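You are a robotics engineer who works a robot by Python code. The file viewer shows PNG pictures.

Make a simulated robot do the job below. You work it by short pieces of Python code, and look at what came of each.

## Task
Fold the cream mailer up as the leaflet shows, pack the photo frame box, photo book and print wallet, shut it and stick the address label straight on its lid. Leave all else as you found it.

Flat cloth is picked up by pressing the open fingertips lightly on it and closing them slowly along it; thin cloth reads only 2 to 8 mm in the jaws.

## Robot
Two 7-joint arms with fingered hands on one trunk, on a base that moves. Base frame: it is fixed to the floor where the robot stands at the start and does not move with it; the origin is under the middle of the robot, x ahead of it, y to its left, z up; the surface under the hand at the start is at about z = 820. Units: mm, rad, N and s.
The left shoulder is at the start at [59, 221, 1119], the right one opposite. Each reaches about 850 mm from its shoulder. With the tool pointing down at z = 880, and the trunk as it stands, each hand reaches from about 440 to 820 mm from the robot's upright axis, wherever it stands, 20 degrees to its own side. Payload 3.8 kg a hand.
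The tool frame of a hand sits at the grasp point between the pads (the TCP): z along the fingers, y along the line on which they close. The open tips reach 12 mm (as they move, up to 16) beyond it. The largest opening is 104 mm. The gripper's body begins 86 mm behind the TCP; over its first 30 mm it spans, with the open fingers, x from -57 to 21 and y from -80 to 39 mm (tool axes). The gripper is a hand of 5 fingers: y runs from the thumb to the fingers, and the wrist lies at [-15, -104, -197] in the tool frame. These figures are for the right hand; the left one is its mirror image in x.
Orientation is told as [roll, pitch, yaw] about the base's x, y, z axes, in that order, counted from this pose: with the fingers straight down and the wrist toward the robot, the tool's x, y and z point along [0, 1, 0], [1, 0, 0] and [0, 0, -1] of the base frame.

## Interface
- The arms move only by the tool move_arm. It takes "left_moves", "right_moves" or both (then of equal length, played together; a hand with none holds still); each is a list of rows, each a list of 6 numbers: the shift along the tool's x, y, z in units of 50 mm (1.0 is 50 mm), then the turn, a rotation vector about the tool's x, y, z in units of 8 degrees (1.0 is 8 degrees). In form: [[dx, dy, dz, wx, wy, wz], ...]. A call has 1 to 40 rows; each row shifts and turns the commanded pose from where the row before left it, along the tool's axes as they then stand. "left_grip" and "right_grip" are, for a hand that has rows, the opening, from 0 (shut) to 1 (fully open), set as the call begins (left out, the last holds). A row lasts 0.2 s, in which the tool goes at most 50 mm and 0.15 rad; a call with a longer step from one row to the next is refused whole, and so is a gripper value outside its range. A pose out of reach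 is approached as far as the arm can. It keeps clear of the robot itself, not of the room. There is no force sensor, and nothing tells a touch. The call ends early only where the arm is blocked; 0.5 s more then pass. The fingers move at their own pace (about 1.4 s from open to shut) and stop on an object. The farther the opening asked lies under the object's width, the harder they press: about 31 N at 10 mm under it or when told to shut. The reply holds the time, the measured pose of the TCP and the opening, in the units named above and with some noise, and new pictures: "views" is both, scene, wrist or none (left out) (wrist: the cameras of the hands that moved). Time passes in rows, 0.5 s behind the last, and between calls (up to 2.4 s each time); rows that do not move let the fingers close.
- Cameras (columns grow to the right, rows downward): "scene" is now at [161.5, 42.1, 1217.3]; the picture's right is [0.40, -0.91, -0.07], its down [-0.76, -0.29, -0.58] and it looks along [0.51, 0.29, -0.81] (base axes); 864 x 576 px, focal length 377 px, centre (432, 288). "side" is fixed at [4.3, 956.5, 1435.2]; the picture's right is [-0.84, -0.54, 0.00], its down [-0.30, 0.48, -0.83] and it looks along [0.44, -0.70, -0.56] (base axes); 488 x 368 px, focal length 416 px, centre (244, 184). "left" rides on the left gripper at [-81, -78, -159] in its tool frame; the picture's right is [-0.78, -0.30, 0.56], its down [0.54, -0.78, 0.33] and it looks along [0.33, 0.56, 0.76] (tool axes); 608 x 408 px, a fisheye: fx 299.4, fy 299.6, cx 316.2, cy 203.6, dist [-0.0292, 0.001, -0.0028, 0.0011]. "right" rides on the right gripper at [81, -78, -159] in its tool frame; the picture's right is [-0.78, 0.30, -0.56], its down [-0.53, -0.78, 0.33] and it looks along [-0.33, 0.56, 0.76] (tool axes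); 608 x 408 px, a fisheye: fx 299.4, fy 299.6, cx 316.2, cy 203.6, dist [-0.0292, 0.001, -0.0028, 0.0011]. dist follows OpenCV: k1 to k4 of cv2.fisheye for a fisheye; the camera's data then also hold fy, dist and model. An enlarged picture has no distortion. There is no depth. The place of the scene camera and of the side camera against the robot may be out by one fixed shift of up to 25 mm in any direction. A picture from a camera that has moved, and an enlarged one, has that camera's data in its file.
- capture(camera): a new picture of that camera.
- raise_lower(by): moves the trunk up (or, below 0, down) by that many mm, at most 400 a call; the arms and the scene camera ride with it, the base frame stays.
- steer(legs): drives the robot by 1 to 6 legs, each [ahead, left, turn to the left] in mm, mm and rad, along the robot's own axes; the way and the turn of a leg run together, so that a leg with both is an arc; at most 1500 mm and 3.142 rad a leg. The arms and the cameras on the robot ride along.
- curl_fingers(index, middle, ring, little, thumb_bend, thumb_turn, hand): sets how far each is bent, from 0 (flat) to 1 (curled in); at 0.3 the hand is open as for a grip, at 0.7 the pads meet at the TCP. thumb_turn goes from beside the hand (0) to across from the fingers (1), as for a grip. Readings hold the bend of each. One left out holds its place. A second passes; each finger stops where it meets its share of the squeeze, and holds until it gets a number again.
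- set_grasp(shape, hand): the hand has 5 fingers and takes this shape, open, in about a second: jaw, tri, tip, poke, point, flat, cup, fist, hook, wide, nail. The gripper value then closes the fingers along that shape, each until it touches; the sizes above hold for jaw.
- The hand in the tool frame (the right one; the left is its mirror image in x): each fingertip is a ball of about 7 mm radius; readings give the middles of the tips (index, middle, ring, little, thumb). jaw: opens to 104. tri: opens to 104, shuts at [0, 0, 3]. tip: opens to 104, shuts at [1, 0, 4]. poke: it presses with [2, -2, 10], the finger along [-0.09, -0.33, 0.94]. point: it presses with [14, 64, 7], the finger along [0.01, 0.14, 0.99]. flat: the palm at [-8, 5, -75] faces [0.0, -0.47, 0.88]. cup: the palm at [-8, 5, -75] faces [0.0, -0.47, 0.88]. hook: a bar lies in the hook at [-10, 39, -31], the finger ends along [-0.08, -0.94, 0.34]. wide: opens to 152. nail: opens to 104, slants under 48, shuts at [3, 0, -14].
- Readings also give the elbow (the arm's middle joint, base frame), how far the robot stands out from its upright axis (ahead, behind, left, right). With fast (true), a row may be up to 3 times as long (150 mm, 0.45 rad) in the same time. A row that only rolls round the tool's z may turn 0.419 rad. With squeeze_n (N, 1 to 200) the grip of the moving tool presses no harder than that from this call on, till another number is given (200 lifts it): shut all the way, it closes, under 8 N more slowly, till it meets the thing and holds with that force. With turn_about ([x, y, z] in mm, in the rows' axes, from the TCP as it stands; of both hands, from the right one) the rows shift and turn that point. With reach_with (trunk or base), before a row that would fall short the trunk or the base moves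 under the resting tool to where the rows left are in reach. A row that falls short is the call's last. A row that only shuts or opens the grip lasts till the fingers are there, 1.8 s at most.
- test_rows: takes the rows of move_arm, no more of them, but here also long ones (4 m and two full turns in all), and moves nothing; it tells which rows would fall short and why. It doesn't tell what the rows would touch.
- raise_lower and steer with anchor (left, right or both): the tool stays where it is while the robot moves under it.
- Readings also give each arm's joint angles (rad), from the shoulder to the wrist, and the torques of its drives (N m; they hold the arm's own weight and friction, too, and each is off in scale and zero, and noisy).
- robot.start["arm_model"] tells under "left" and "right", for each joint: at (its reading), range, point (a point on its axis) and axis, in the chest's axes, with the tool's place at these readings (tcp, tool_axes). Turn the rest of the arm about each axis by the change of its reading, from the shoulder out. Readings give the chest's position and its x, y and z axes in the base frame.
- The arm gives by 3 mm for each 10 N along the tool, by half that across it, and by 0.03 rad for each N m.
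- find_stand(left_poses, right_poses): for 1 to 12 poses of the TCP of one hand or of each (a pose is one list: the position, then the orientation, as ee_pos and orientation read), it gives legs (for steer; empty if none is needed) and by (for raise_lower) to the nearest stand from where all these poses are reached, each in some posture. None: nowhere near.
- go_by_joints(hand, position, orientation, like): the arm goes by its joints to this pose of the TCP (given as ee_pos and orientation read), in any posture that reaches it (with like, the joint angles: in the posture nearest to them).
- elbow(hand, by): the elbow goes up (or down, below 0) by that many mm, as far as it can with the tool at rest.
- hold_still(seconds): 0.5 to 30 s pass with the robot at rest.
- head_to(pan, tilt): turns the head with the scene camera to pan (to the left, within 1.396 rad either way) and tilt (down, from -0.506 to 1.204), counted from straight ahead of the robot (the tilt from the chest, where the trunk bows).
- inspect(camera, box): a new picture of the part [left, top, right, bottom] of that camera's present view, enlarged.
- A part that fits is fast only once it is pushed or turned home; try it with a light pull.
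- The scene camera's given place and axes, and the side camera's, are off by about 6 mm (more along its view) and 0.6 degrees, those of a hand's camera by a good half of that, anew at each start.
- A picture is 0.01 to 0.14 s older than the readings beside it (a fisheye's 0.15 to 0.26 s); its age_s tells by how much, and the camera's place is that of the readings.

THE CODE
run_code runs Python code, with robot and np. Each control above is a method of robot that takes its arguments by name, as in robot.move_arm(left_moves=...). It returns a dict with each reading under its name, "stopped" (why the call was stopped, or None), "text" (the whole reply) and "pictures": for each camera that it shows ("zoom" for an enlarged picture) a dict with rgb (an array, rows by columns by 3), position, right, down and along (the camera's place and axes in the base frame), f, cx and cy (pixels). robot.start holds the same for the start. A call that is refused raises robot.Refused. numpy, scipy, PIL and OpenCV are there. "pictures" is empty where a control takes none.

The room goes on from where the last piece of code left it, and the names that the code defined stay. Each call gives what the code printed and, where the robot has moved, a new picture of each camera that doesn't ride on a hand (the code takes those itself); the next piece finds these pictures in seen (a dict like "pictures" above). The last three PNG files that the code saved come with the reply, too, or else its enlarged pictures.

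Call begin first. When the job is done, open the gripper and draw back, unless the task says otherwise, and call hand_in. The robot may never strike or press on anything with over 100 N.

Request:
begin()

```text
The code runs in /workdir/runs/start0.
clock: 0.0
left_ee_pos: [419.4, 436.1, 1080.0]
left_orientation: [0.0, 0.002, 0.0]
left_width: 103.5
left_shape: jaw
left_bend: [0.3, 0.3, 0.3, 0.3, 0.3, 0.97]
left_fingertips: [[-6.0, 57.8, 2.7], [10.8, 59.3, 3.5], [28.7, 59.9, 0.4], [43.0, 56.5, -19.2], [0.1, -59.5, 2.6]]
left_joint angles: [0.361, 1.19, 0.588, 2.03, 1.304, -1.805, 0.236]
left_joint torques: [5.02, 16.48, 2.55, 0.52, 0.0, 0.9, 0.33]
left_elbow: [103.7, 499.5, 1030.8]
right_ee_pos: [469.8, 61.6, 1088.8]
right_orientation: [0.001, -0.001, 0.001]
right_width: 103.5
right_shape: jaw
right_bend: [0.3, 0.3, 0.3, 0.3, 0.3, 0.97]
right_fingertips: [[6.3, 57.1, 4.1], [-11.1, 59.0, 4.1], [-27.4, 59.1, 0.2], [-42.8, 56.5, -19.4], [0.1, -59.5, 1.8]]
right_joint angles: [1.831, 0.206, -1.168, 1.765, -2.084, 1.906, -1.784]
right_joint torques: [15.04, 0.17, 8.08, -0.5, -0.71, -0.12, 0.2]
right_elbow: [349.6, -256.7, 1156.7]
trunk travel left (down, up): [-200.0, 256.0]
robot x, y, heading: [0.5, 0.8, -0.001]
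stands out: [546.0, 332.0, 567.0, 316.0]
chest position: [20.4, 0.9, 1125.8]
chest axes: [[0.9851, 0.0, -0.1722], [0.0, 1.0, -0.0001], [0.1722, 0.0001, 0.9851]]
head pan, tilt: [0.422, 0.794]
at 0 s; pictures: scene, side
```

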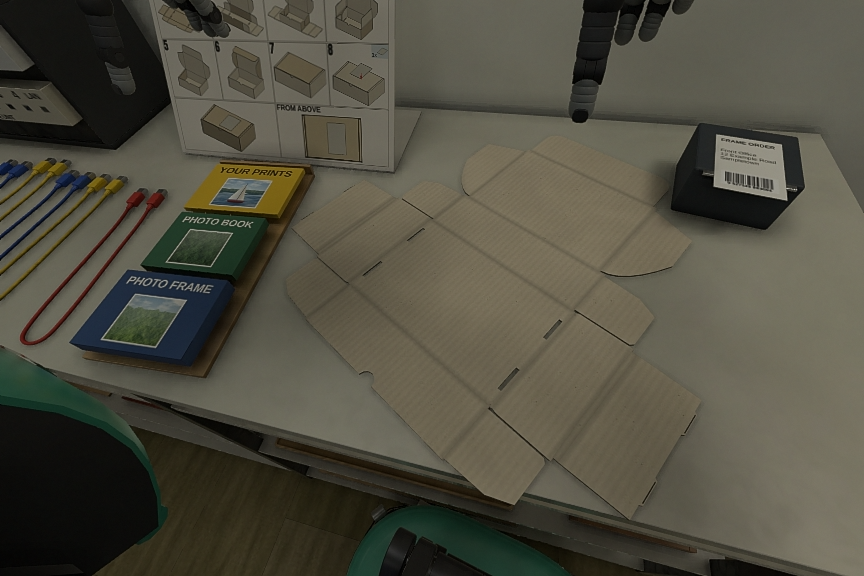

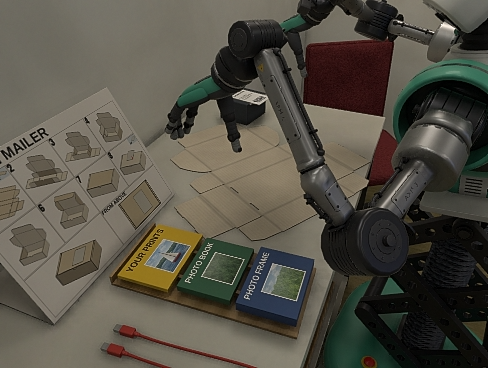

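```python
import numpy as np, cv2
from PIL import Image
print(robot.start.keys())
print(robot.start['arm_model'])
print({k:(v if k!='rgb' else v.shape) for k,v in robot.start['pictures']['scene'].items()})
r=robot.head_to(pan=0.7,tilt=0.45)
Image.fromarray(r['pictures']['scene']['rgb']).save('a.png')
print(r['text'])
```

```text
dict_keys(['stopped', 'text', 'clock', 'left_ee_pos', 'left_orientation', 'left_width', 'left_shape', 'left_bend', 'left_fingertips', 'left_joint angles', 'left_joint torques', 'left_elbow', 'right_ee_pos', 'right_orientation', 'right_width', 'right_shape', 'right_bend', 'right_fingertips', 'right_joint angles', 'right_joint torques', 'right_elbow', 'trunk travel left (down, up)', 'robot x, y, heading', 'stands out', 'chest position', 'chest axes', 'head pan, tilt', 'pictures', 'arm_model'])
{'left': {'at': [0.36128, 1.18997, 0.58748, 2.02947, 1.30359, -1.80502, 0.23475], 'range': [[-1.15192, 2.96706], [-0.40143, 2.56563], [-2.56563, 2.56563], [0.03491, 2.51327], [-2.86234, 2.86234], [-2.00713, 2.00713], [-3.00197, 3.00197]], 'point': [[39.7, 151.9, 0.2], [39.7, 220.9, 0.2], [51.2, 302.3, -30.2], [95.7, 498.1, -78.3], [157.0, 501.7, 11.8], [263.4, 451.2, 201.2], [303.5, 451.2, 163.7]], 'axis': [[0.0, -1.0, -0.0001], [0.9353, 0.0, 0.3538], [-0.1315, -0.9284, 0.3476], [0.7918, -0.3093, -0.5267], [-0.4766, 0.2263, -0.8495], [-0.1594, -0.9725, -0.1697], [-0.7302, 0.0005, 0.6832]], 'slides': [False, False, False, False, False, False, False], 'tcp': [400.2, 436.1, 24.9], 'tool_axes': [[0.0005, 1.0, -0.0002], [0.9851, -0.0005, 0.172], [0.172, -0.0003, -0.9851]]}, 'right': {'at': [1.83102, 0.20595, -1.1671, 1.76523, -2.08357, 1.90625, -1.78442], 'range': [[-1.15192, 2.96706], [-0.40143, 2.56563], [-2.56563, 2.56563], [0.03491, 2.51327], [-2.86234, 2.86234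], [-2.00713, 2.00713], [-3.00197, 3.00197]], 'point': [[39.7, -152.2, 0.2], [39.7, -221.3, 0.2], [122.6, -239.2, 22.3], [318.3, -254.4, 86.5], [335.3, -158.3, 135.2], [312.2, 47.5, 218.1], [352.3, 47.5, 180.5]], 'axis': [[0.0, -1.0, -0.0001], [0.2576, 0.0001, -0.9663], [0.9458, -0.2046, 0.2521], [-0.3145, -0.3847, 0.8678], [-0.1037, 0.9227, 0.3714], [-0.6679, 0.2121, -0.7134], [0.73, 0.0003, -0.6834]], 'slides': [False, False, False, False, False, False, False], 'tcp': [449.0, 62.5, 41.7], 'tool_axes': [[-0.0001, 1.0, 0.0003], [0.9851, 0.0, 0.1718], [0.1718, 0.0003, -0.9851]]}}
{'position': array([ 161.5,   42.1, 1217.3]), 'right': array([ 0.403 , -0.9125, -0.0703]), 'down': array([-0.7621, -0.2921, -0.5779]), 'along': array([ 0.5068,  0.2865, -0.8131]), 'f': 376.9, 'cx': 432.0, 'cy': 288.0, 'age_s': 0.126, 'rgb': (576, 864, 3)}
clock: 1.2
left_ee_pos: [419.4, 436.1, 1080.0]
left_orientation: [0.0, 0.002, 0.0]
left_width: 103.5
left_shape: jaw
left_bend: [0.3, 0.3, 0.3, 0.3, 0.3, 0.97]
left_fingertips: [[-6.0, 57.8, 2.7], [10.8, 59.3, 3.5], [28.7, 59.9, 0.4], [43.0, 56.5, -19.2], [0.1, -59.5, 2.6]]
left_joint angles: [0.361, 1.19, 0.588, 2.03, 1.304, -1.805, 0.236]
left_joint torques: [5.06, 16.31, 2.7, 0.42, -0.02, 0.92, 0.35]
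left_elbow: [103.7, 499.5, 1030.8]
right_ee_pos: [469.8, 61.6, 1088.8]
right_orientation: [0.001, -0.001, 0.001]
right_width: 103.5
right_shape: jaw
right_bend: [0.3, 0.3, 0.3, 0.3, 0.3, 0.97]
right_fingertips: [[6.3, 57.1, 4.1], [-11.1, 59.0, 4.1], [-27.4, 59.1, 0.2], [-42.8, 56.5, -19.4], [0.1, -59.5, 1.8]]
right_joint angles: [1.831, 0.206, -1.168, 1.765, -2.084, 1.906, -1.784]
right_joint torques: [14.99, 0.22, 8.2, -0.59, -0.69, -0.14, 0.27]
right_elbow: [349.6, -256.7, 1156.7]
trunk travel left (down, up): [-200.0, 256.0]
robot x, y, heading: [0.5, 0.8, -0.001]
stands out: [546.0, 332.0, 567.0, 316.0]
chest position: [20.4, 0.9, 1125.8]
chest axes: [[0.9851, 0.0, -0.1721], [0.0, 1.0, -0.0001], [0.1721, 0.0001, 0.9851]]
head pan, tilt: [0.7, 0.452]
at 1 s; pictures: scene, side, a.png
```

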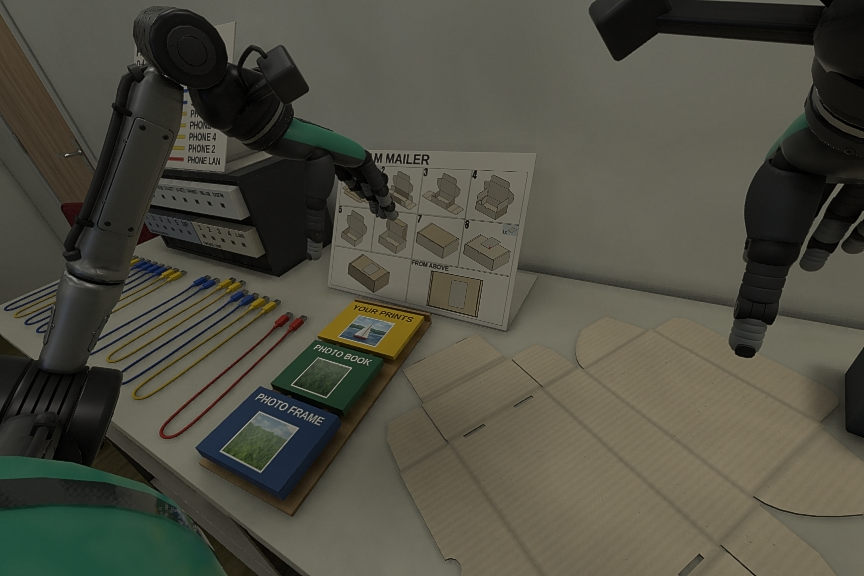

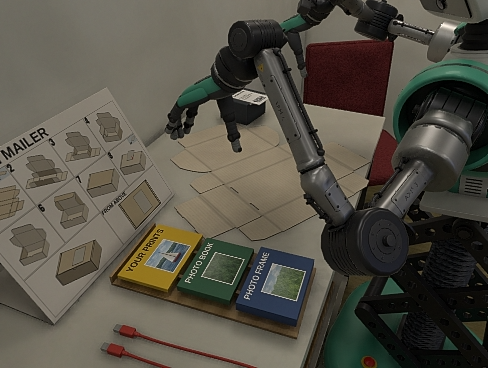

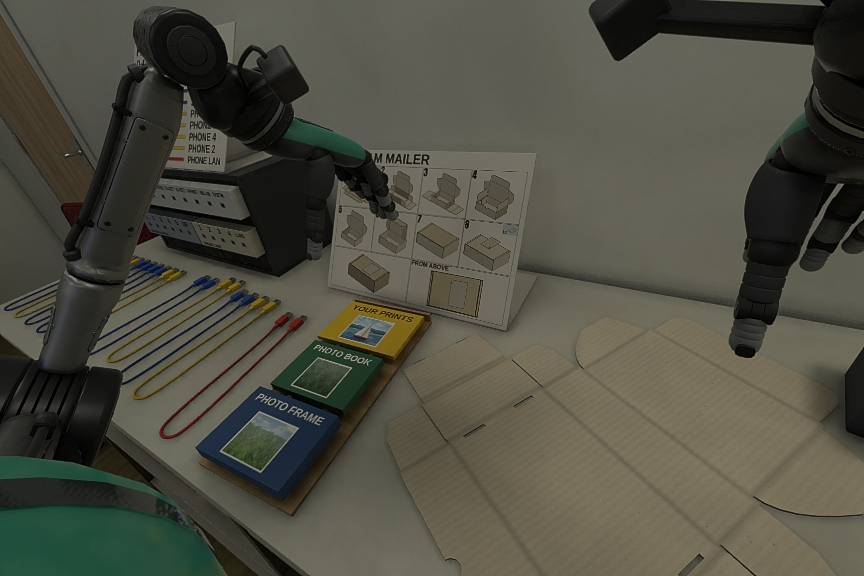

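```python
from scipy.spatial.transform import Rotation as Rot, Slerp
R0=np.array([[0,1,0],[1,0,0],[0,0,-1.]]).T
def rpy2R(o): return Rot.from_euler('xyz',o).as_matrix()@R0
def R2rpy(R): return Rot.from_matrix(R@R0.T).as_euler('xyz')
S={'last':None}
def upd(r):
    S['last']=r; return r
def pose(h,r=None):
    r=r or S['last']
    return np.array(r[h+'_ee_pos']), rpy2R(r[h+'_orientation'])
upd(r)
def save(p,name,gain=1.0):
    a=p['rgb'] if isinstance(p,dict) else p
    a=np.clip(a.astype(float)*gain,0,255).astype(np.uint8)
    Image.fromarray(a).save(name)
r=upd(robot.move_arm(left_moves=[[0.3,-0.3,-0.7,0,0,0]]*3))
print(pose('left'))
z=robot.inspect(camera='scene',box=[320,140,560,340]); save(z['pictures']['zoom'],'a.png',1.5)
l=robot.capture(camera='left'); save(l['pictures']['left'],'b.png',1.3)
print({k:(v if k!='rgb' else v.shape) for k,v in l['pictures']['left'].items()})
l=robot.capture(camera='right'); save(l['pictures']['right'],'c.png',1.3)
```

```text
(array([ 373.4,  481.9, 1187.2]), array([[ 0.00199599,  0.999996  , -0.00200399],
       [ 0.99999601, -0.00199999, -0.00199599],
       [-0.00199999, -0.002     , -0.999996  ]]))
{'position': array([ 294.7,  401.3, 1344.5]), 'right': array([-0.2975, -0.7764, -0.5556]), 'down': array([-0.7768,  0.5352, -0.3318]), 'along': array([ 0.5549,  0.3329, -0.7623]), 'f': 299.4, 'cx': 316.2, 'cy': 203.6, 'fy': 299.6, 'dist': array([-0.0292,  0.001 , -0.0028,  0.0011]), 'model': 'fisheye', 'age_s': 0.164, 'rgb': (408, 608, 3)}
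at 2 s; pictures: scene, side, a.png, b.png, c.png
```

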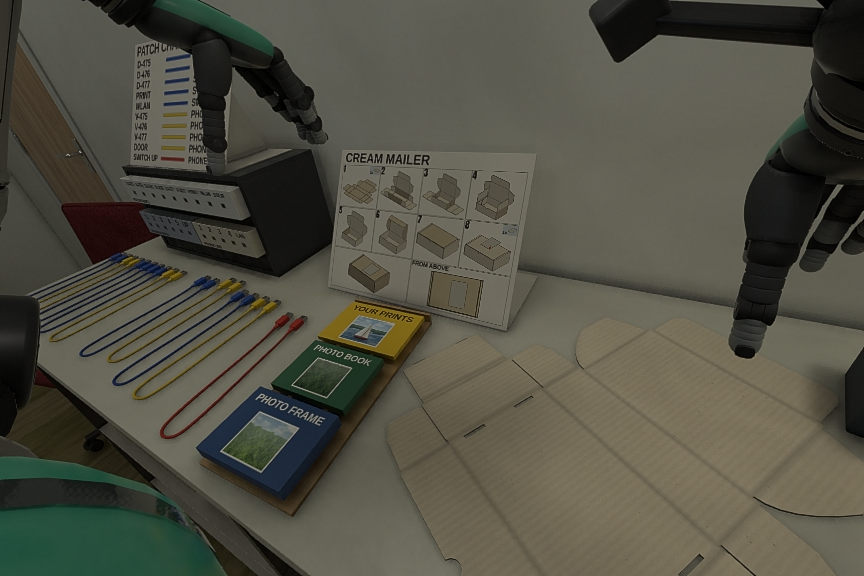

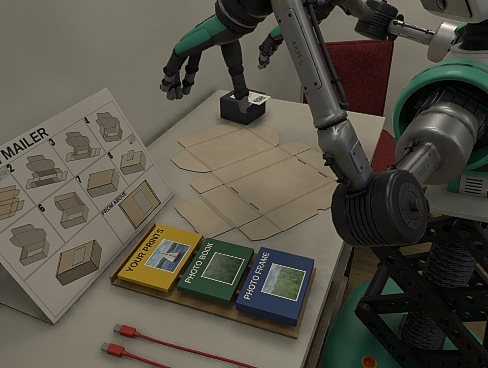

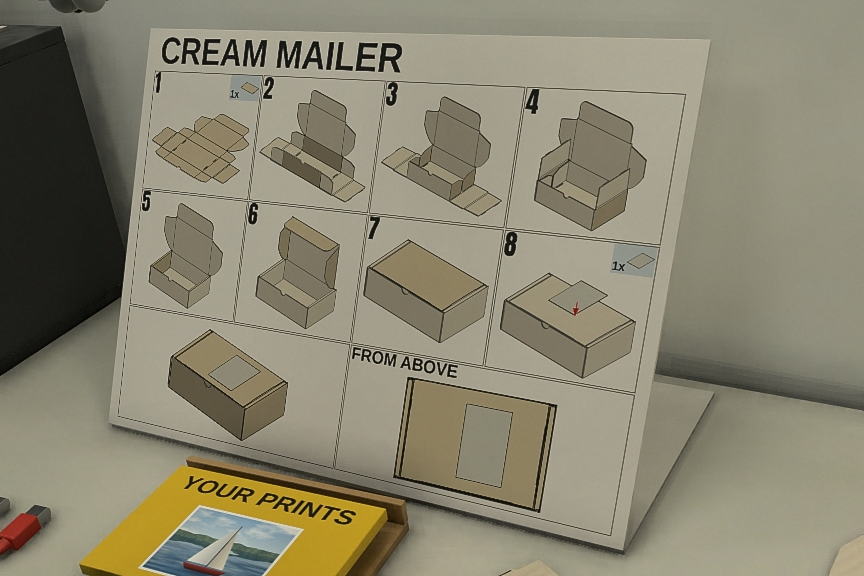

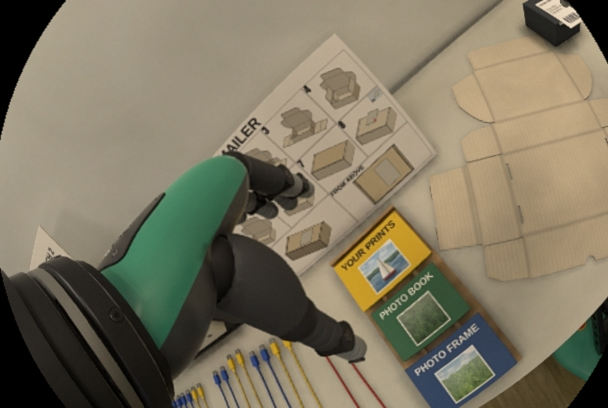

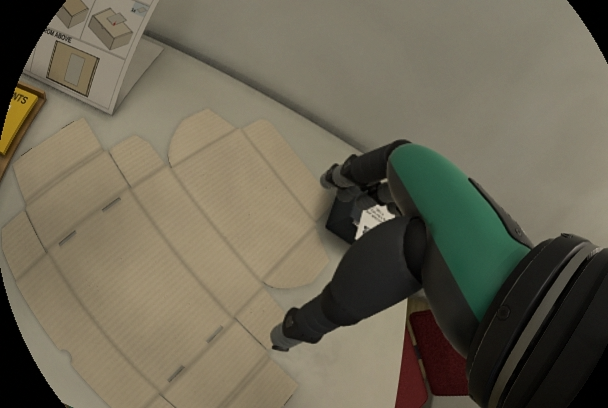

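```python
z=robot.inspect(camera='scene',box=[335,160,425,220]); save(z['pictures']['zoom'],'a.png',1.7)
z=robot.inspect(camera='scene',box=[418,162,526,226]); save(z['pictures']['zoom'],'b.png',1.7)
z=robot.inspect(camera='scene',box=[332,200,422,260]); save(z['pictures']['zoom'],'c.png',1.7)
```

```text
at 2 s; pictures: a.png, b.png, c.png
```

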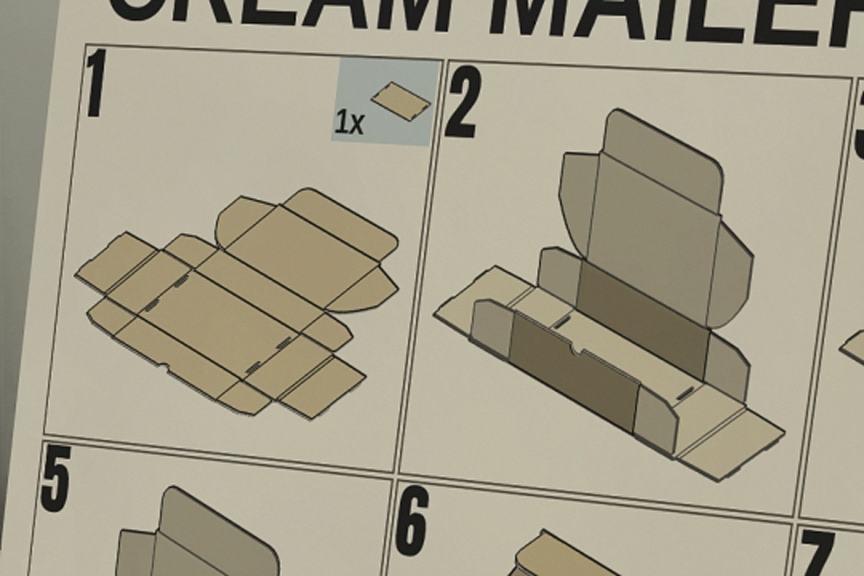

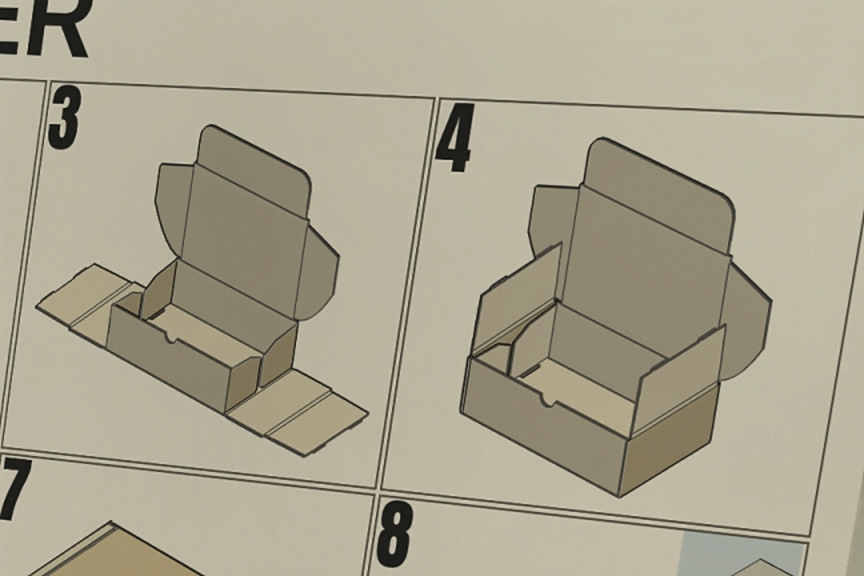

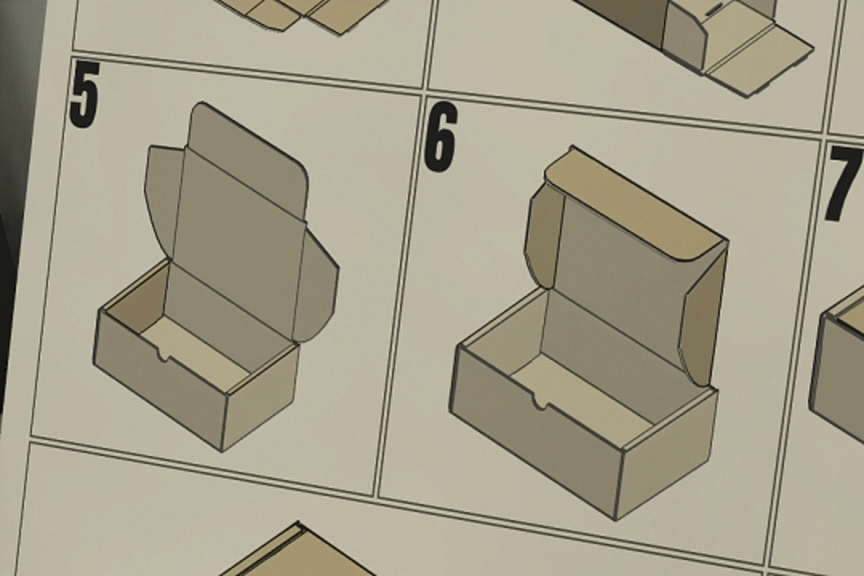

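```python
z=robot.inspect(camera='scene',box=[410,210,525,286]); save(z['pictures']['zoom'],'a.png',1.7)
z=robot.inspect(camera='scene',box=[330,240,500,330]); save(z['pictures']['zoom'],'b.png',1.7)
r=upd(robot.head_to(pan=-0.25,tilt=0.7))
z=robot.inspect(camera='side',box=[200,70,290,138]); save(z['pictures']['zoom'],'c.png',1.7)
```

```text
at 4 s; pictures: scene, side, a.png, b.png, c.png
```

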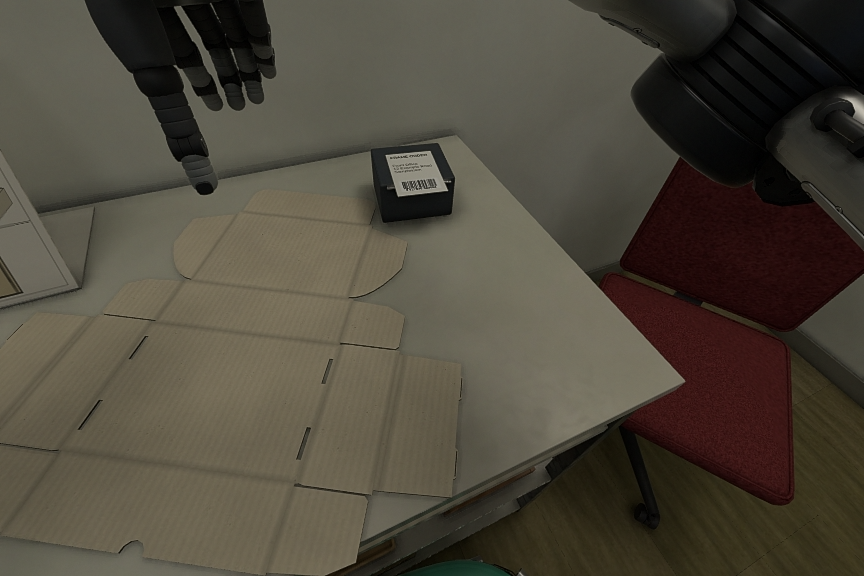

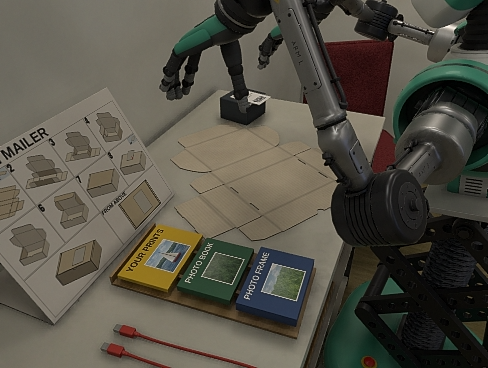

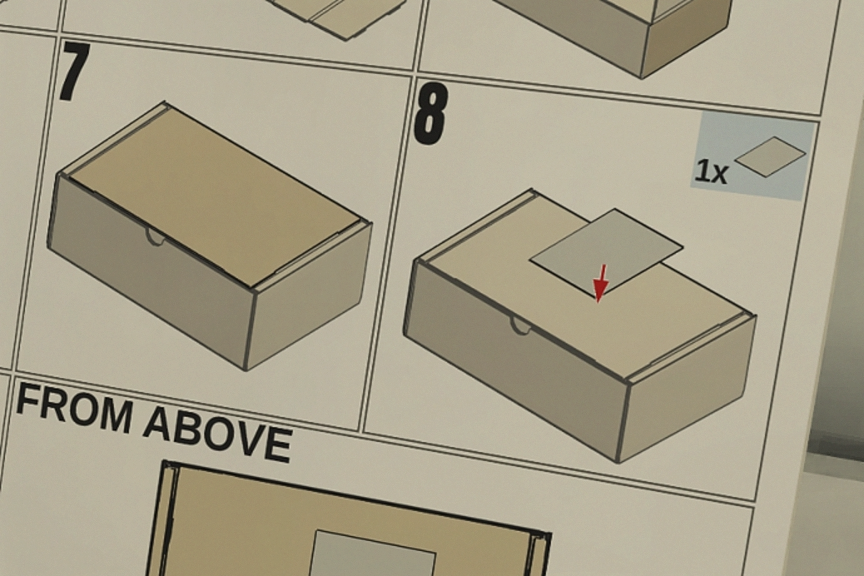

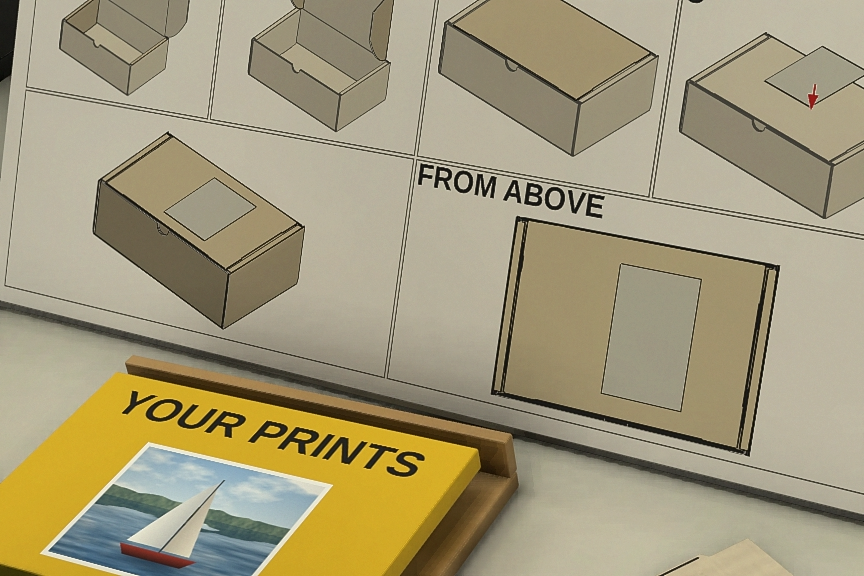

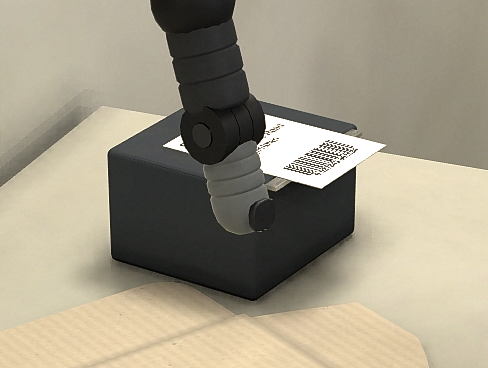

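```python
def proj(p,P):
    P=np.asarray(P,float); d=P-p['position']
    x=d@p['right']; y=d@p['down']; z=d@p['along']
    if p.get('model')=='fisheye':
        rr=np.hypot(x,y); th=np.arctan2(rr,z); k=p['dist']
        td=th*(1+k[0]*th**2+k[1]*th**4+k[2]*th**6+k[3]*th**8)
        s=td/np.maximum(rr,1e-9)
        return np.stack([p['cx']+p['f']*x*s,p['cy']+p['fy']*y*s],-1)
    z=np.where(z>1,z,1e-3)
    return np.stack([p['cx']+p['f']*x/z,p['cy']+p.get('fy',p['f'])*y/z],-1)
def ray(p,u,v):
    x=(u-p['cx'])/p['f']; y=(v-p['cy'])/p.get('fy',p['f'])
    if p.get('model')=='fisheye':
        td=np.hypot(x,y); th=td; k=p['dist']
        for i in range(20): th=td/(1+k[0]*th**2+k[1]*th**4+k[2]*th**6+k[3]*th**8)
        s=np.sin(th)/max(td,1e-9); d=x*s*p['right']+y*s*p['down']+np.cos(th)*p['along']
    else: d=x*p['right']+y*p['down']+p['along']
    return d/np.linalg.norm(d)
def onz(p,u,v,z):
    d=ray(p,u,v); return p['position']+d*(z-p['position'][2])/d[2]
def tri(obs):
    A=np.zeros((3,3)); b=np.zeros(3)
    for p,u,v in obs:
        d=ray(p,u,v); M=np.eye(3)-np.outer(d,d); A+=M; b+=M@p['position']
    X=np.linalg.solve(A,b)
    return X,[float(np.linalg.norm(np.cross(X-p['position'],ray(p,u,v)))) for p,u,v in obs]
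def ortho(p,z,xr,yr,s=1.5,grid=50,gain=1.5):
    xs=np.arange(xr[1],xr[0],-1/s); ys=np.arange(yr[1],yr[0],-1/s)
    X,Y=np.meshgrid(xs,ys,indexing='ij')
    uv=proj(p,np.stack([X,Y,np.full_like(X,z)],-1)).astype(np.float32)
    im=cv2.remap(p['rgb'],uv[...,0],uv[...,1],cv2.INTER_CUBIC)
    im=np.clip(im.astype(float)*gain,0,255).astype(np.uint8)
    if grid:
        ov=im.copy()
        for x in range(int(np.ceil(xr[0]/grid))*grid,int(xr[1])+1,grid):
            v=int(round((xr[1]-x)*s)); cv2.line(ov,(0,v),(im.shape[1],v),(0,255,255),1); cv2.putText(im,str(x),(2,v-2),0,0.4,(255,0,0),1);cv2.putText(ov,str(x),(2,v-2),0,0.4,(255,0,0),1)
        for y in range(int(np.ceil(yr[0]/grid))*grid,int(yr[1])+1,grid):
            u=int(round((yr[1]-y)*s)); cv2.line(ov,(u,0),(u,im.shape[0]),(0,255,255),1); cv2.putText(im,str(y),(u+2,12),0,0.4,(255,0,0),1); cv2.putText(ov,str(y),(u+2,12),0,0.4,(255,0,0),1)
        im=cv2.addWeighted(im,0.75,ov,0.25,0)
    return im
P0=robot.start['pictures']['scene']
P1=seen['scene']
Pr=robot.capture(camera='right')['pictures']['right']
Pl=robot.capture(camera='left')['pictures']['left']
save(ortho(P0,822,(150,750),(-350,550),1.4),'a.png')
save(ortho(P1,822,(150,750),(-450,450),1.4),'b.png')
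save(ortho(Pr,822,(150,750),(-350,550),1.4,gain=1.2),'c.png')
```

```text
at 4 s; pictures: a.png, b.png, c.png
```

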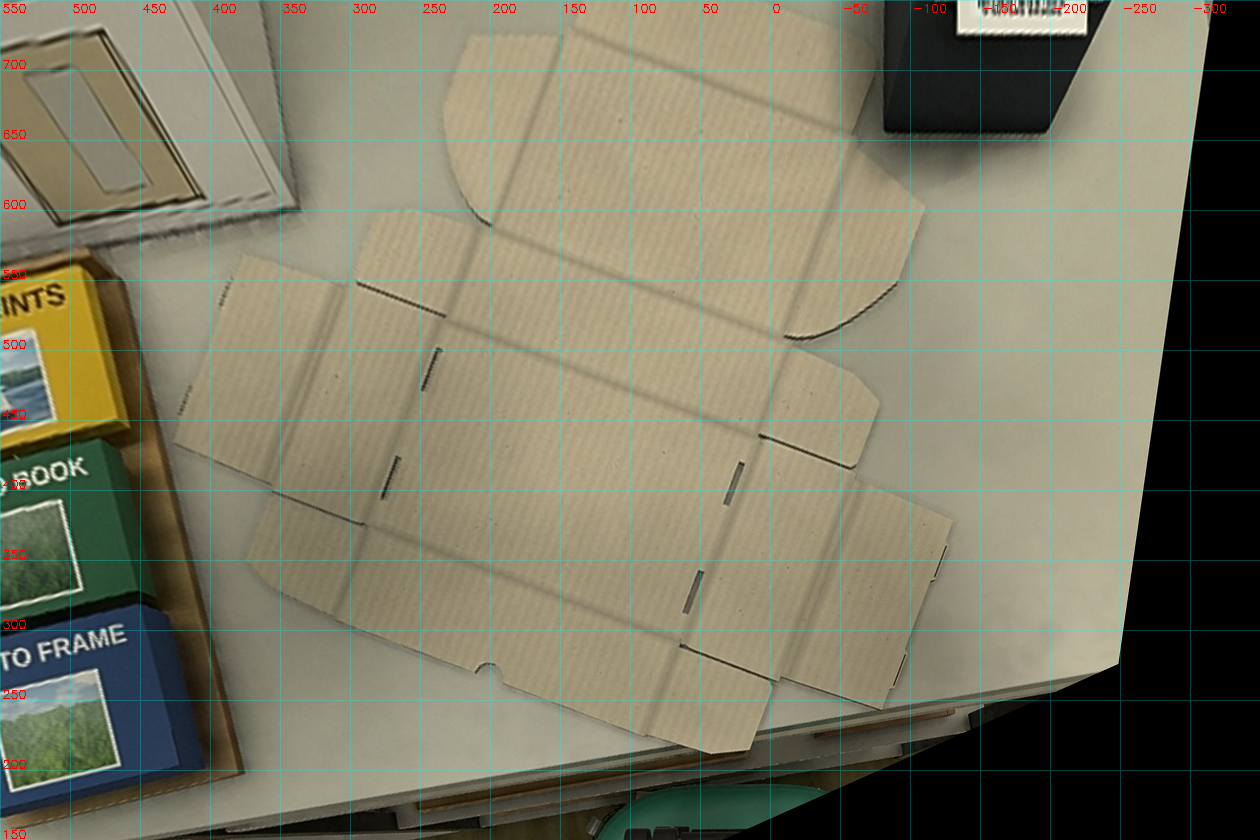

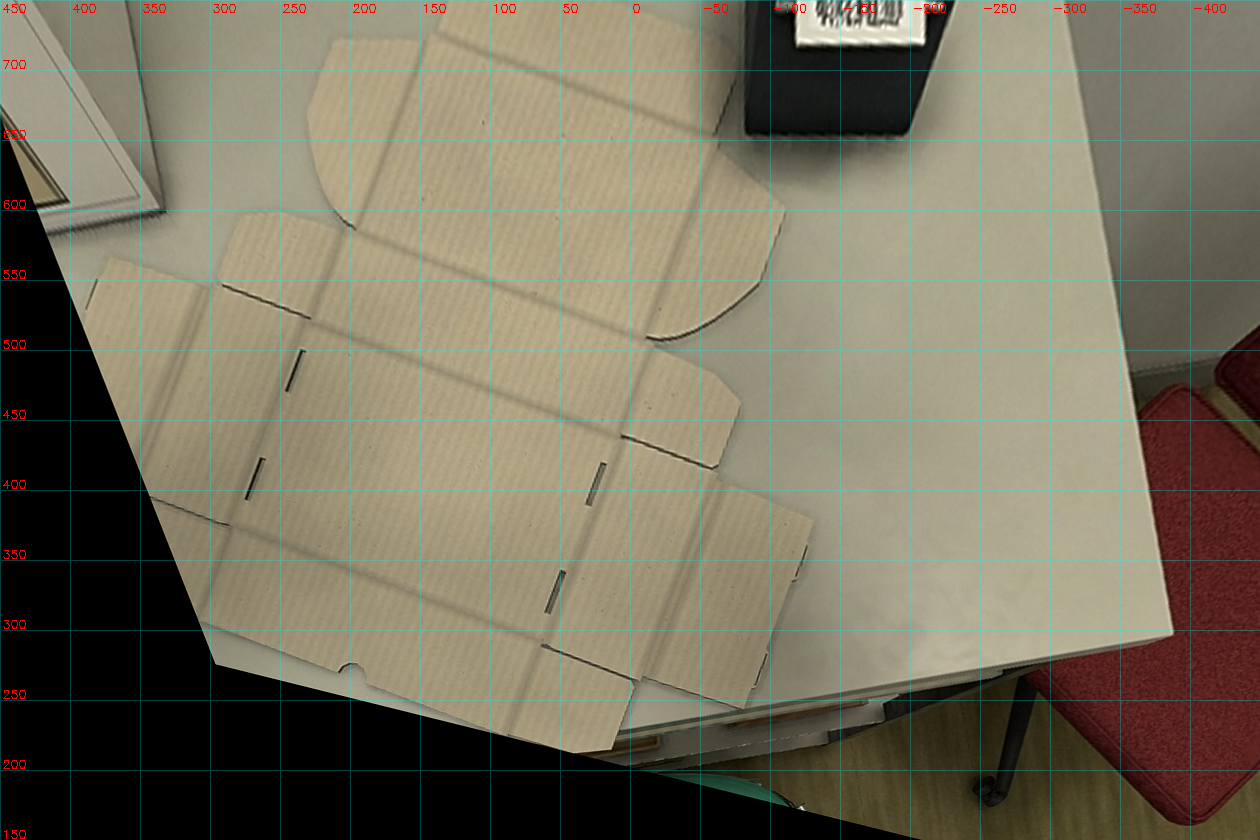

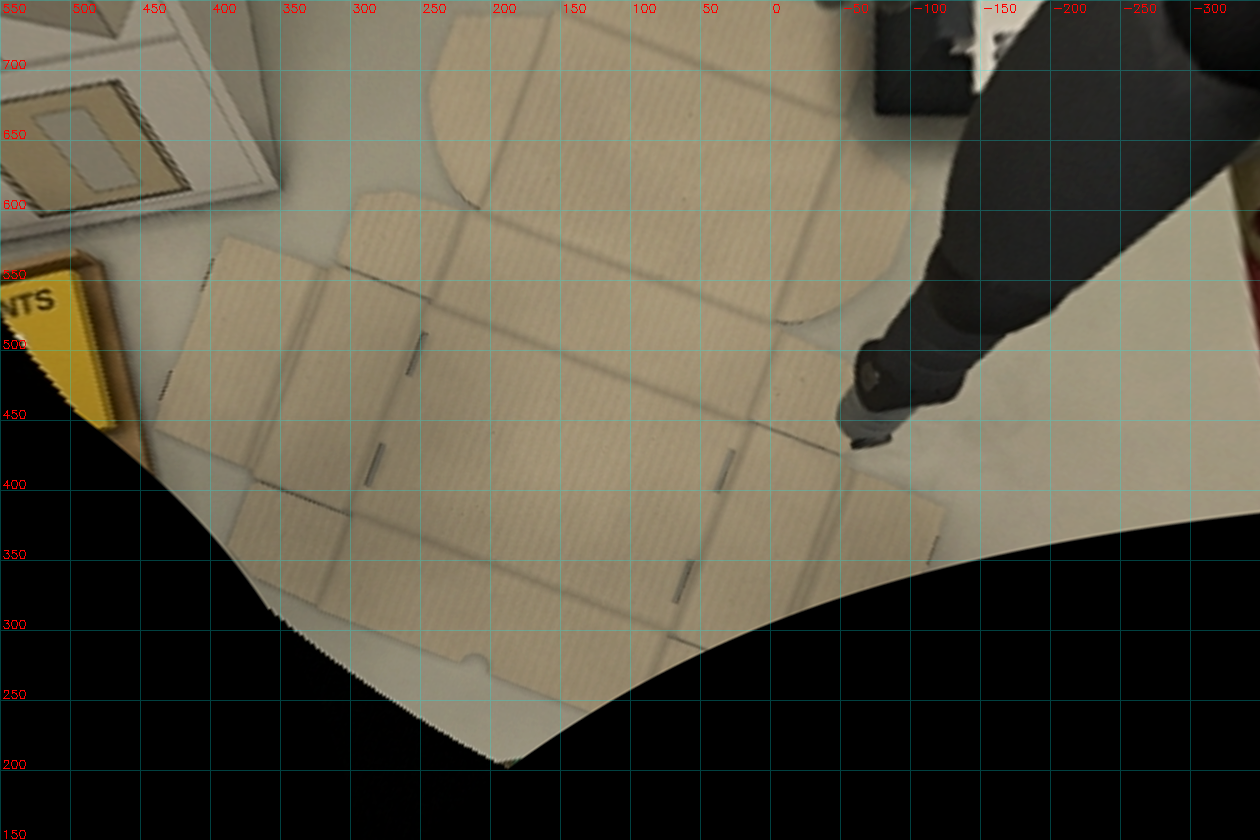

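```python
r=upd(robot.head_to(pan=-1.39,tilt=0.7)); save(r['pictures']['scene'],'a.png',1.5)
r=upd(robot.head_to(pan=1.39,tilt=0.7)); save(r['pictures']['scene'],'b.png',1.5)
r=upd(robot.head_to(pan=0.2,tilt=0.9))
print([m for m in dir(robot) if not m.startswith('_')])
```

```text
['Refused', 'start']
at 10 s; pictures: scene, side, a.png, b.png
```

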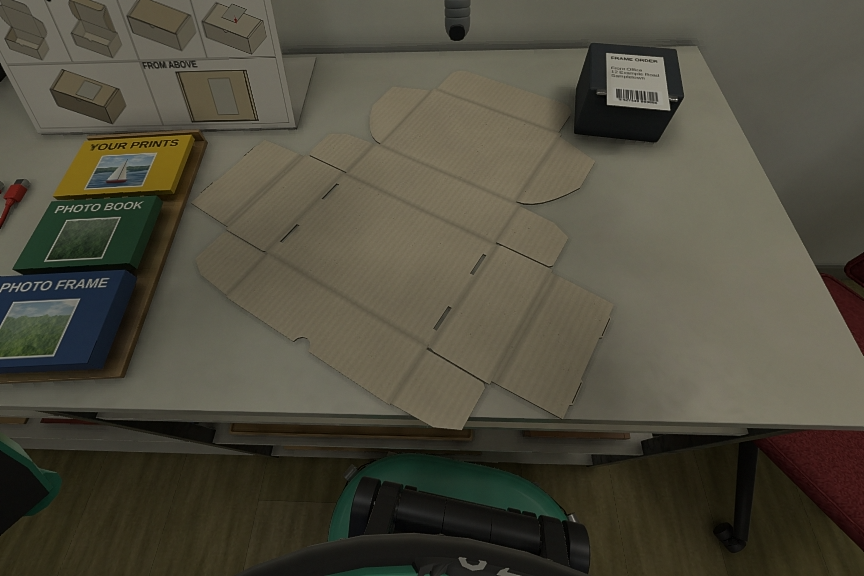

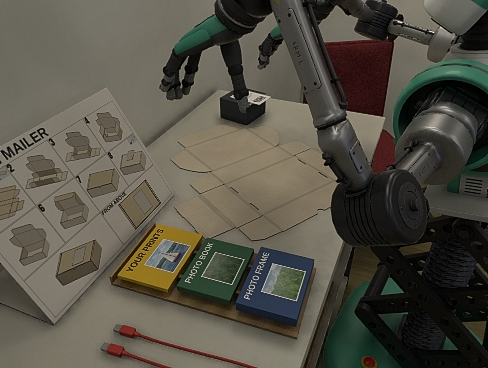

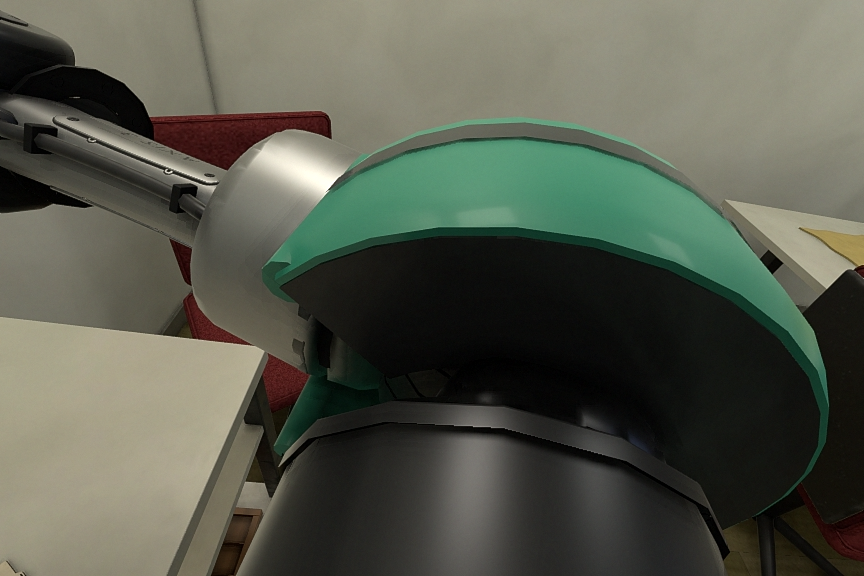

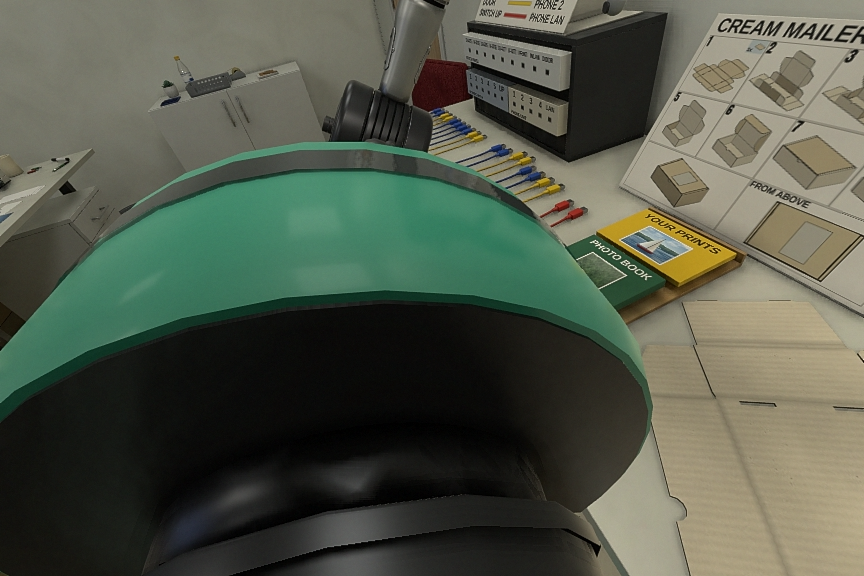

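```python
np.set_printoptions(precision=2,suppress=True,linewidth=150)
AM=robot.start['arm_model']
def fk_chest(h,q,allpts=False):
    m=AM[h]; R=np.eye(3); t=np.zeros(3); pts=[];axs=[]
    for i in range(7):
        a=np.array(m['axis'][i]); a=a/np.linalg.norm(a); p=np.array(m['point'][i])
        pts.append(R@p+t); axs.append(R@a)
        Ri=Rot.from_rotvec(a*(q[i]-m['at'][i])).as_matrix()
        t=R@(p-Ri@p)+t; R=R@Ri
    P=R@np.array(m['tcp'])+t; Rt=R@np.array(m['tool_axes']).T
    return (P,Rt,np.array(pts),np.array(axs)) if allpts else (P,Rt)
def chest(r=None):
    r=r or S['last']; return np.array(r['chest position']),np.array(r['chest axes']).T
def fk(h,q,ch=None):
    c,C=ch or chest(); P,R,pts,axs=fk_chest(h,q,True); return C@P+c,C@R,pts@C.T+c,axs@C.T
for h in('left','right'):
    P,R,pts,axs=fk(h,S['last'][h+'_joint angles']); p,Rm=pose(h)
    print(P,p,Rot.from_matrix(R.T@Rm).as_rotvec()); print((pts-P)@R)
CMD={h:pose(h) for h in('left','right')}
def resync(*hs):
    for h in (hs or ('left','right')): CMD[h]=pose(h)
def rows_from(p,R,wps):
    rows=[]
    for (p2,R2) in wps:
        rows.append(list(R.T@(np.asarray(p2)-p)/50)+list(np.degrees(Rot.from_matrix(R.T@R2).as_rotvec())/8)); p,R=np.asarray(p2,float),R2
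    return [[float(x) for x in r] for r in rows]
def interp(a,b,n):
    rv=Rot.from_matrix(a[1].T@b[1]).as_rotvec()
    return [(np.asarray(a[0])+(np.asarray(b[0])-np.asarray(a[0]))*k/n, a[1]@Rot.from_rotvec(rv*k/n).as_matrix()) for k in range(1,n+1)]
def dense(paths,step,rstep):
    hs=list(paths); cur={h:CMD[h] for h in hs}; out={h:[] for h in hs}
    N=max(len(paths[h]) for h in hs)
    for i in range(N):
        tg={h:paths[h][min(i,len(paths[h])-1)] for h in hs}
        tg={h:(np.asarray(tg[h][0],float),cur[h][1] if tg[h][1] is None else tg[h][1]) for h in hs}
        n=max(1,max(int(np.ceil(max(np.linalg.norm(tg[h][0]-cur[h][0])/step,Rot.from_matrix(cur[h][1].T@tg[h][1]).magnitude()/rstep)-1e-6)) for h in hs))
        for h in hs: out[h]+=interp(cur[h],tg[h],n); cur[h]=tg[h]
    return out
def aslist(x): return [x] if isinstance(x,tuple) else list(x)
def err(h):
    p,R=pose(h); return p-CMD[h][0], np.degrees(Rot.from_matrix(R@CMD[h][1].T).as_rotvec())
class Stop(Exception): pass
def go(left=None,right=None,step=35,rstep=0.12,lg=None,rg=None,quiet=False,strict=True,**kw):
    paths={h:aslist(x) for h,x in(('left',left),('right',right)) if x is not None}
    d=dense(paths,step,rstep); n=len(next(iter(d.values())))
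    for i in range(0,n,40):
        args={}
        for h in d: args[h+'_moves']=rows_from(*CMD[h],d[h][i:i+40])
        if lg is not None: args['left_grip']=lg
        if rg is not None: args['right_grip']=rg
        r=upd(robot.move_arm(**args,**kw))
        for h in d: CMD[h]=d[h][min(i+40,n)-1]
        if r['stopped']:
            print('STOPPED:',r['stopped'])
            for h in d: print(h,'at',pose(h)[0],'err',*err(h))
            resync(*d.keys())
            if strict: raise Stop(r['stopped'])
            return r
    if not quiet:
        for h in d: print(h,pose(h)[0],'err',*err(h),'w',r[h+'_width'])
    return r
def test(left=None,right=None,step=35,rstep=0.12):
    paths={h:aslist(x) for h,x in(('left',left),('right',right)) if x is not None}
    args={h+'_moves':rows_from(*CMD[h],[(np.asarray(p,float),R) for p,R in paths[h]]) for h in paths}
    r=robot.test_rows(**args); return r['text']
def cap(c): return robot.capture(camera=c)['pictures'][c]
def zoom(c,box): return robot.inspect(camera=c,box=[int(b) for b in box])['pictures']['zoom']
def Rw(roll=0,pitch=0,yaw=0): return rpy2R(np.radians([roll,pitch,yaw]))
print(test(right=[((450,-150,1050),Rw()),((500,-150,900),Rw())]))
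```

```text
[ 373.93  482.16 1185.95] [ 374.3  482.7 1184.9] [ 0. -0. -0.]
[[-329.57 -314.13   66.98]
 [-260.57 -314.17   67.01]
 [-173.62 -310.44   77.47]
 [  31.3  -285.17   77.6 ]
 [  45.92 -224.14  -11.57]
 [  14.99 -104.45 -197.22]
 [  15.02  -71.4  -153.37]]
[ 470.06   63.32 1089.31] [ 470.1   61.8 1088.4] [-0.  0. -0.]
[[-214.58 -410.54  -29.64]
 [-283.68 -410.55  -29.6 ]
 [-301.6  -325.09  -37.1 ]
 [-316.85 -121.26  -66.65]
 [-220.75  -96.08 -111.68]
 [ -14.94 -104.46 -197.29]
 [ -14.95  -71.42 -153.36]]
every row is in reach
right fingertips at the last pose, as now bent (base frame): [[557.0, -143.0, 898.0], [558.0, -160.0, 897.0], [558.0, -177.0, 901.0], [556.0, -192.0, 921.0], [440.0, -149.0, 900.0]]
at 10 s; pictures: scene, side
```

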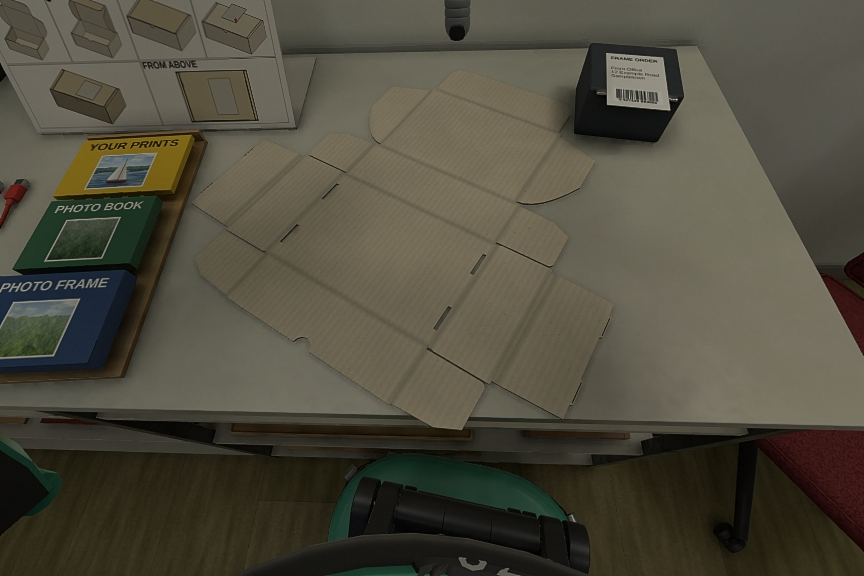

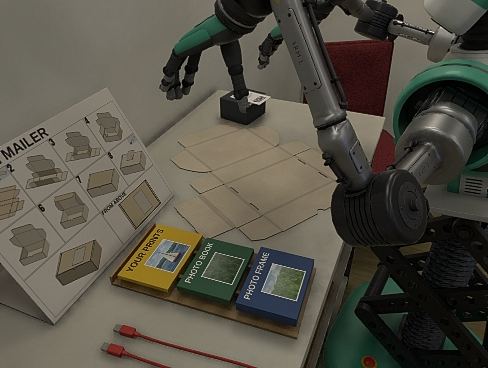

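```python
r=upd(robot.raise_lower(by=120)); print(r['chest position'],r['chest axes'],r['stopped'])
r=upd(robot.steer(legs=[[-170,0,0],[0,0,0.168]])); print(r['text'])
resync()
r=upd(robot.head_to(pan=0.0,tilt=0.7))
```

```text
[-14.7, -0.2, 1248.4] [[0.9987, 0.0, -0.0518], [0.0, 1.0, -0.0003], [0.0518, 0.0003, 0.9987]] None
clock: 14.9
left_ee_pos: [115.1, 538.6, 1304.8]
left_orientation: [-0.002, -0.002, 0.168]
left_width: 103.5
left_shape: jaw
left_bend: [0.3, 0.3, 0.3, 0.3, 0.3, 0.97]
left_fingertips: [[-6.0, 57.8, 2.7], [10.8, 59.3, 3.5], [28.7, 59.9, 0.4], [43.0, 56.5, -19.2], [0.1, -59.5, 2.6]]
left_joint angles: [0.602, 1.532, 0.29, 1.723, 1.564, -1.768, 0.143]
left_joint torques: [4.55, 15.09, 2.91, -0.7, 0.0, 0.88, 0.35]
left_elbow: [-208.7, 514.9, 1258.6]
right_ee_pos: [280.1, 140.9, 1210.2]
right_orientation: [-0.002, 0.002, 0.169]
right_width: 103.5
right_shape: jaw
right_bend: [0.3, 0.3, 0.3, 0.3, 0.3, 0.97]
right_fingertips: [[6.3, 57.1, 4.1], [-11.1, 59.0, 4.1], [-27.4, 59.1, 0.2], [-42.8, 56.5, -19.4], [0.1, -59.5, 1.8]]
right_joint angles: [1.929, 0.257, -1.428, 1.658, -1.892, 1.651, -1.778]
right_joint torques: [14.95, 1.13, 7.93, -1.75, -0.77, -0.08, 0.25]
right_elbow: [170.7, -215.1, 1338.2]
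trunk travel left (down, up): [-319.0, 138.0]
robot x, y, heading: [-170.9, -1.5, 0.173]
stands out: [545.0, 355.0, 569.0, 327.0]
chest position: [-186.9, -1.9, 1247.2]
chest axes: [[0.9845, 0.1678, -0.0508], [-0.1681, 0.9858, -0.0006], [0.05, 0.0091, 0.9987]]
head pan, tilt: [0.202, 0.901]
at 16 s; pictures: scene, side
```

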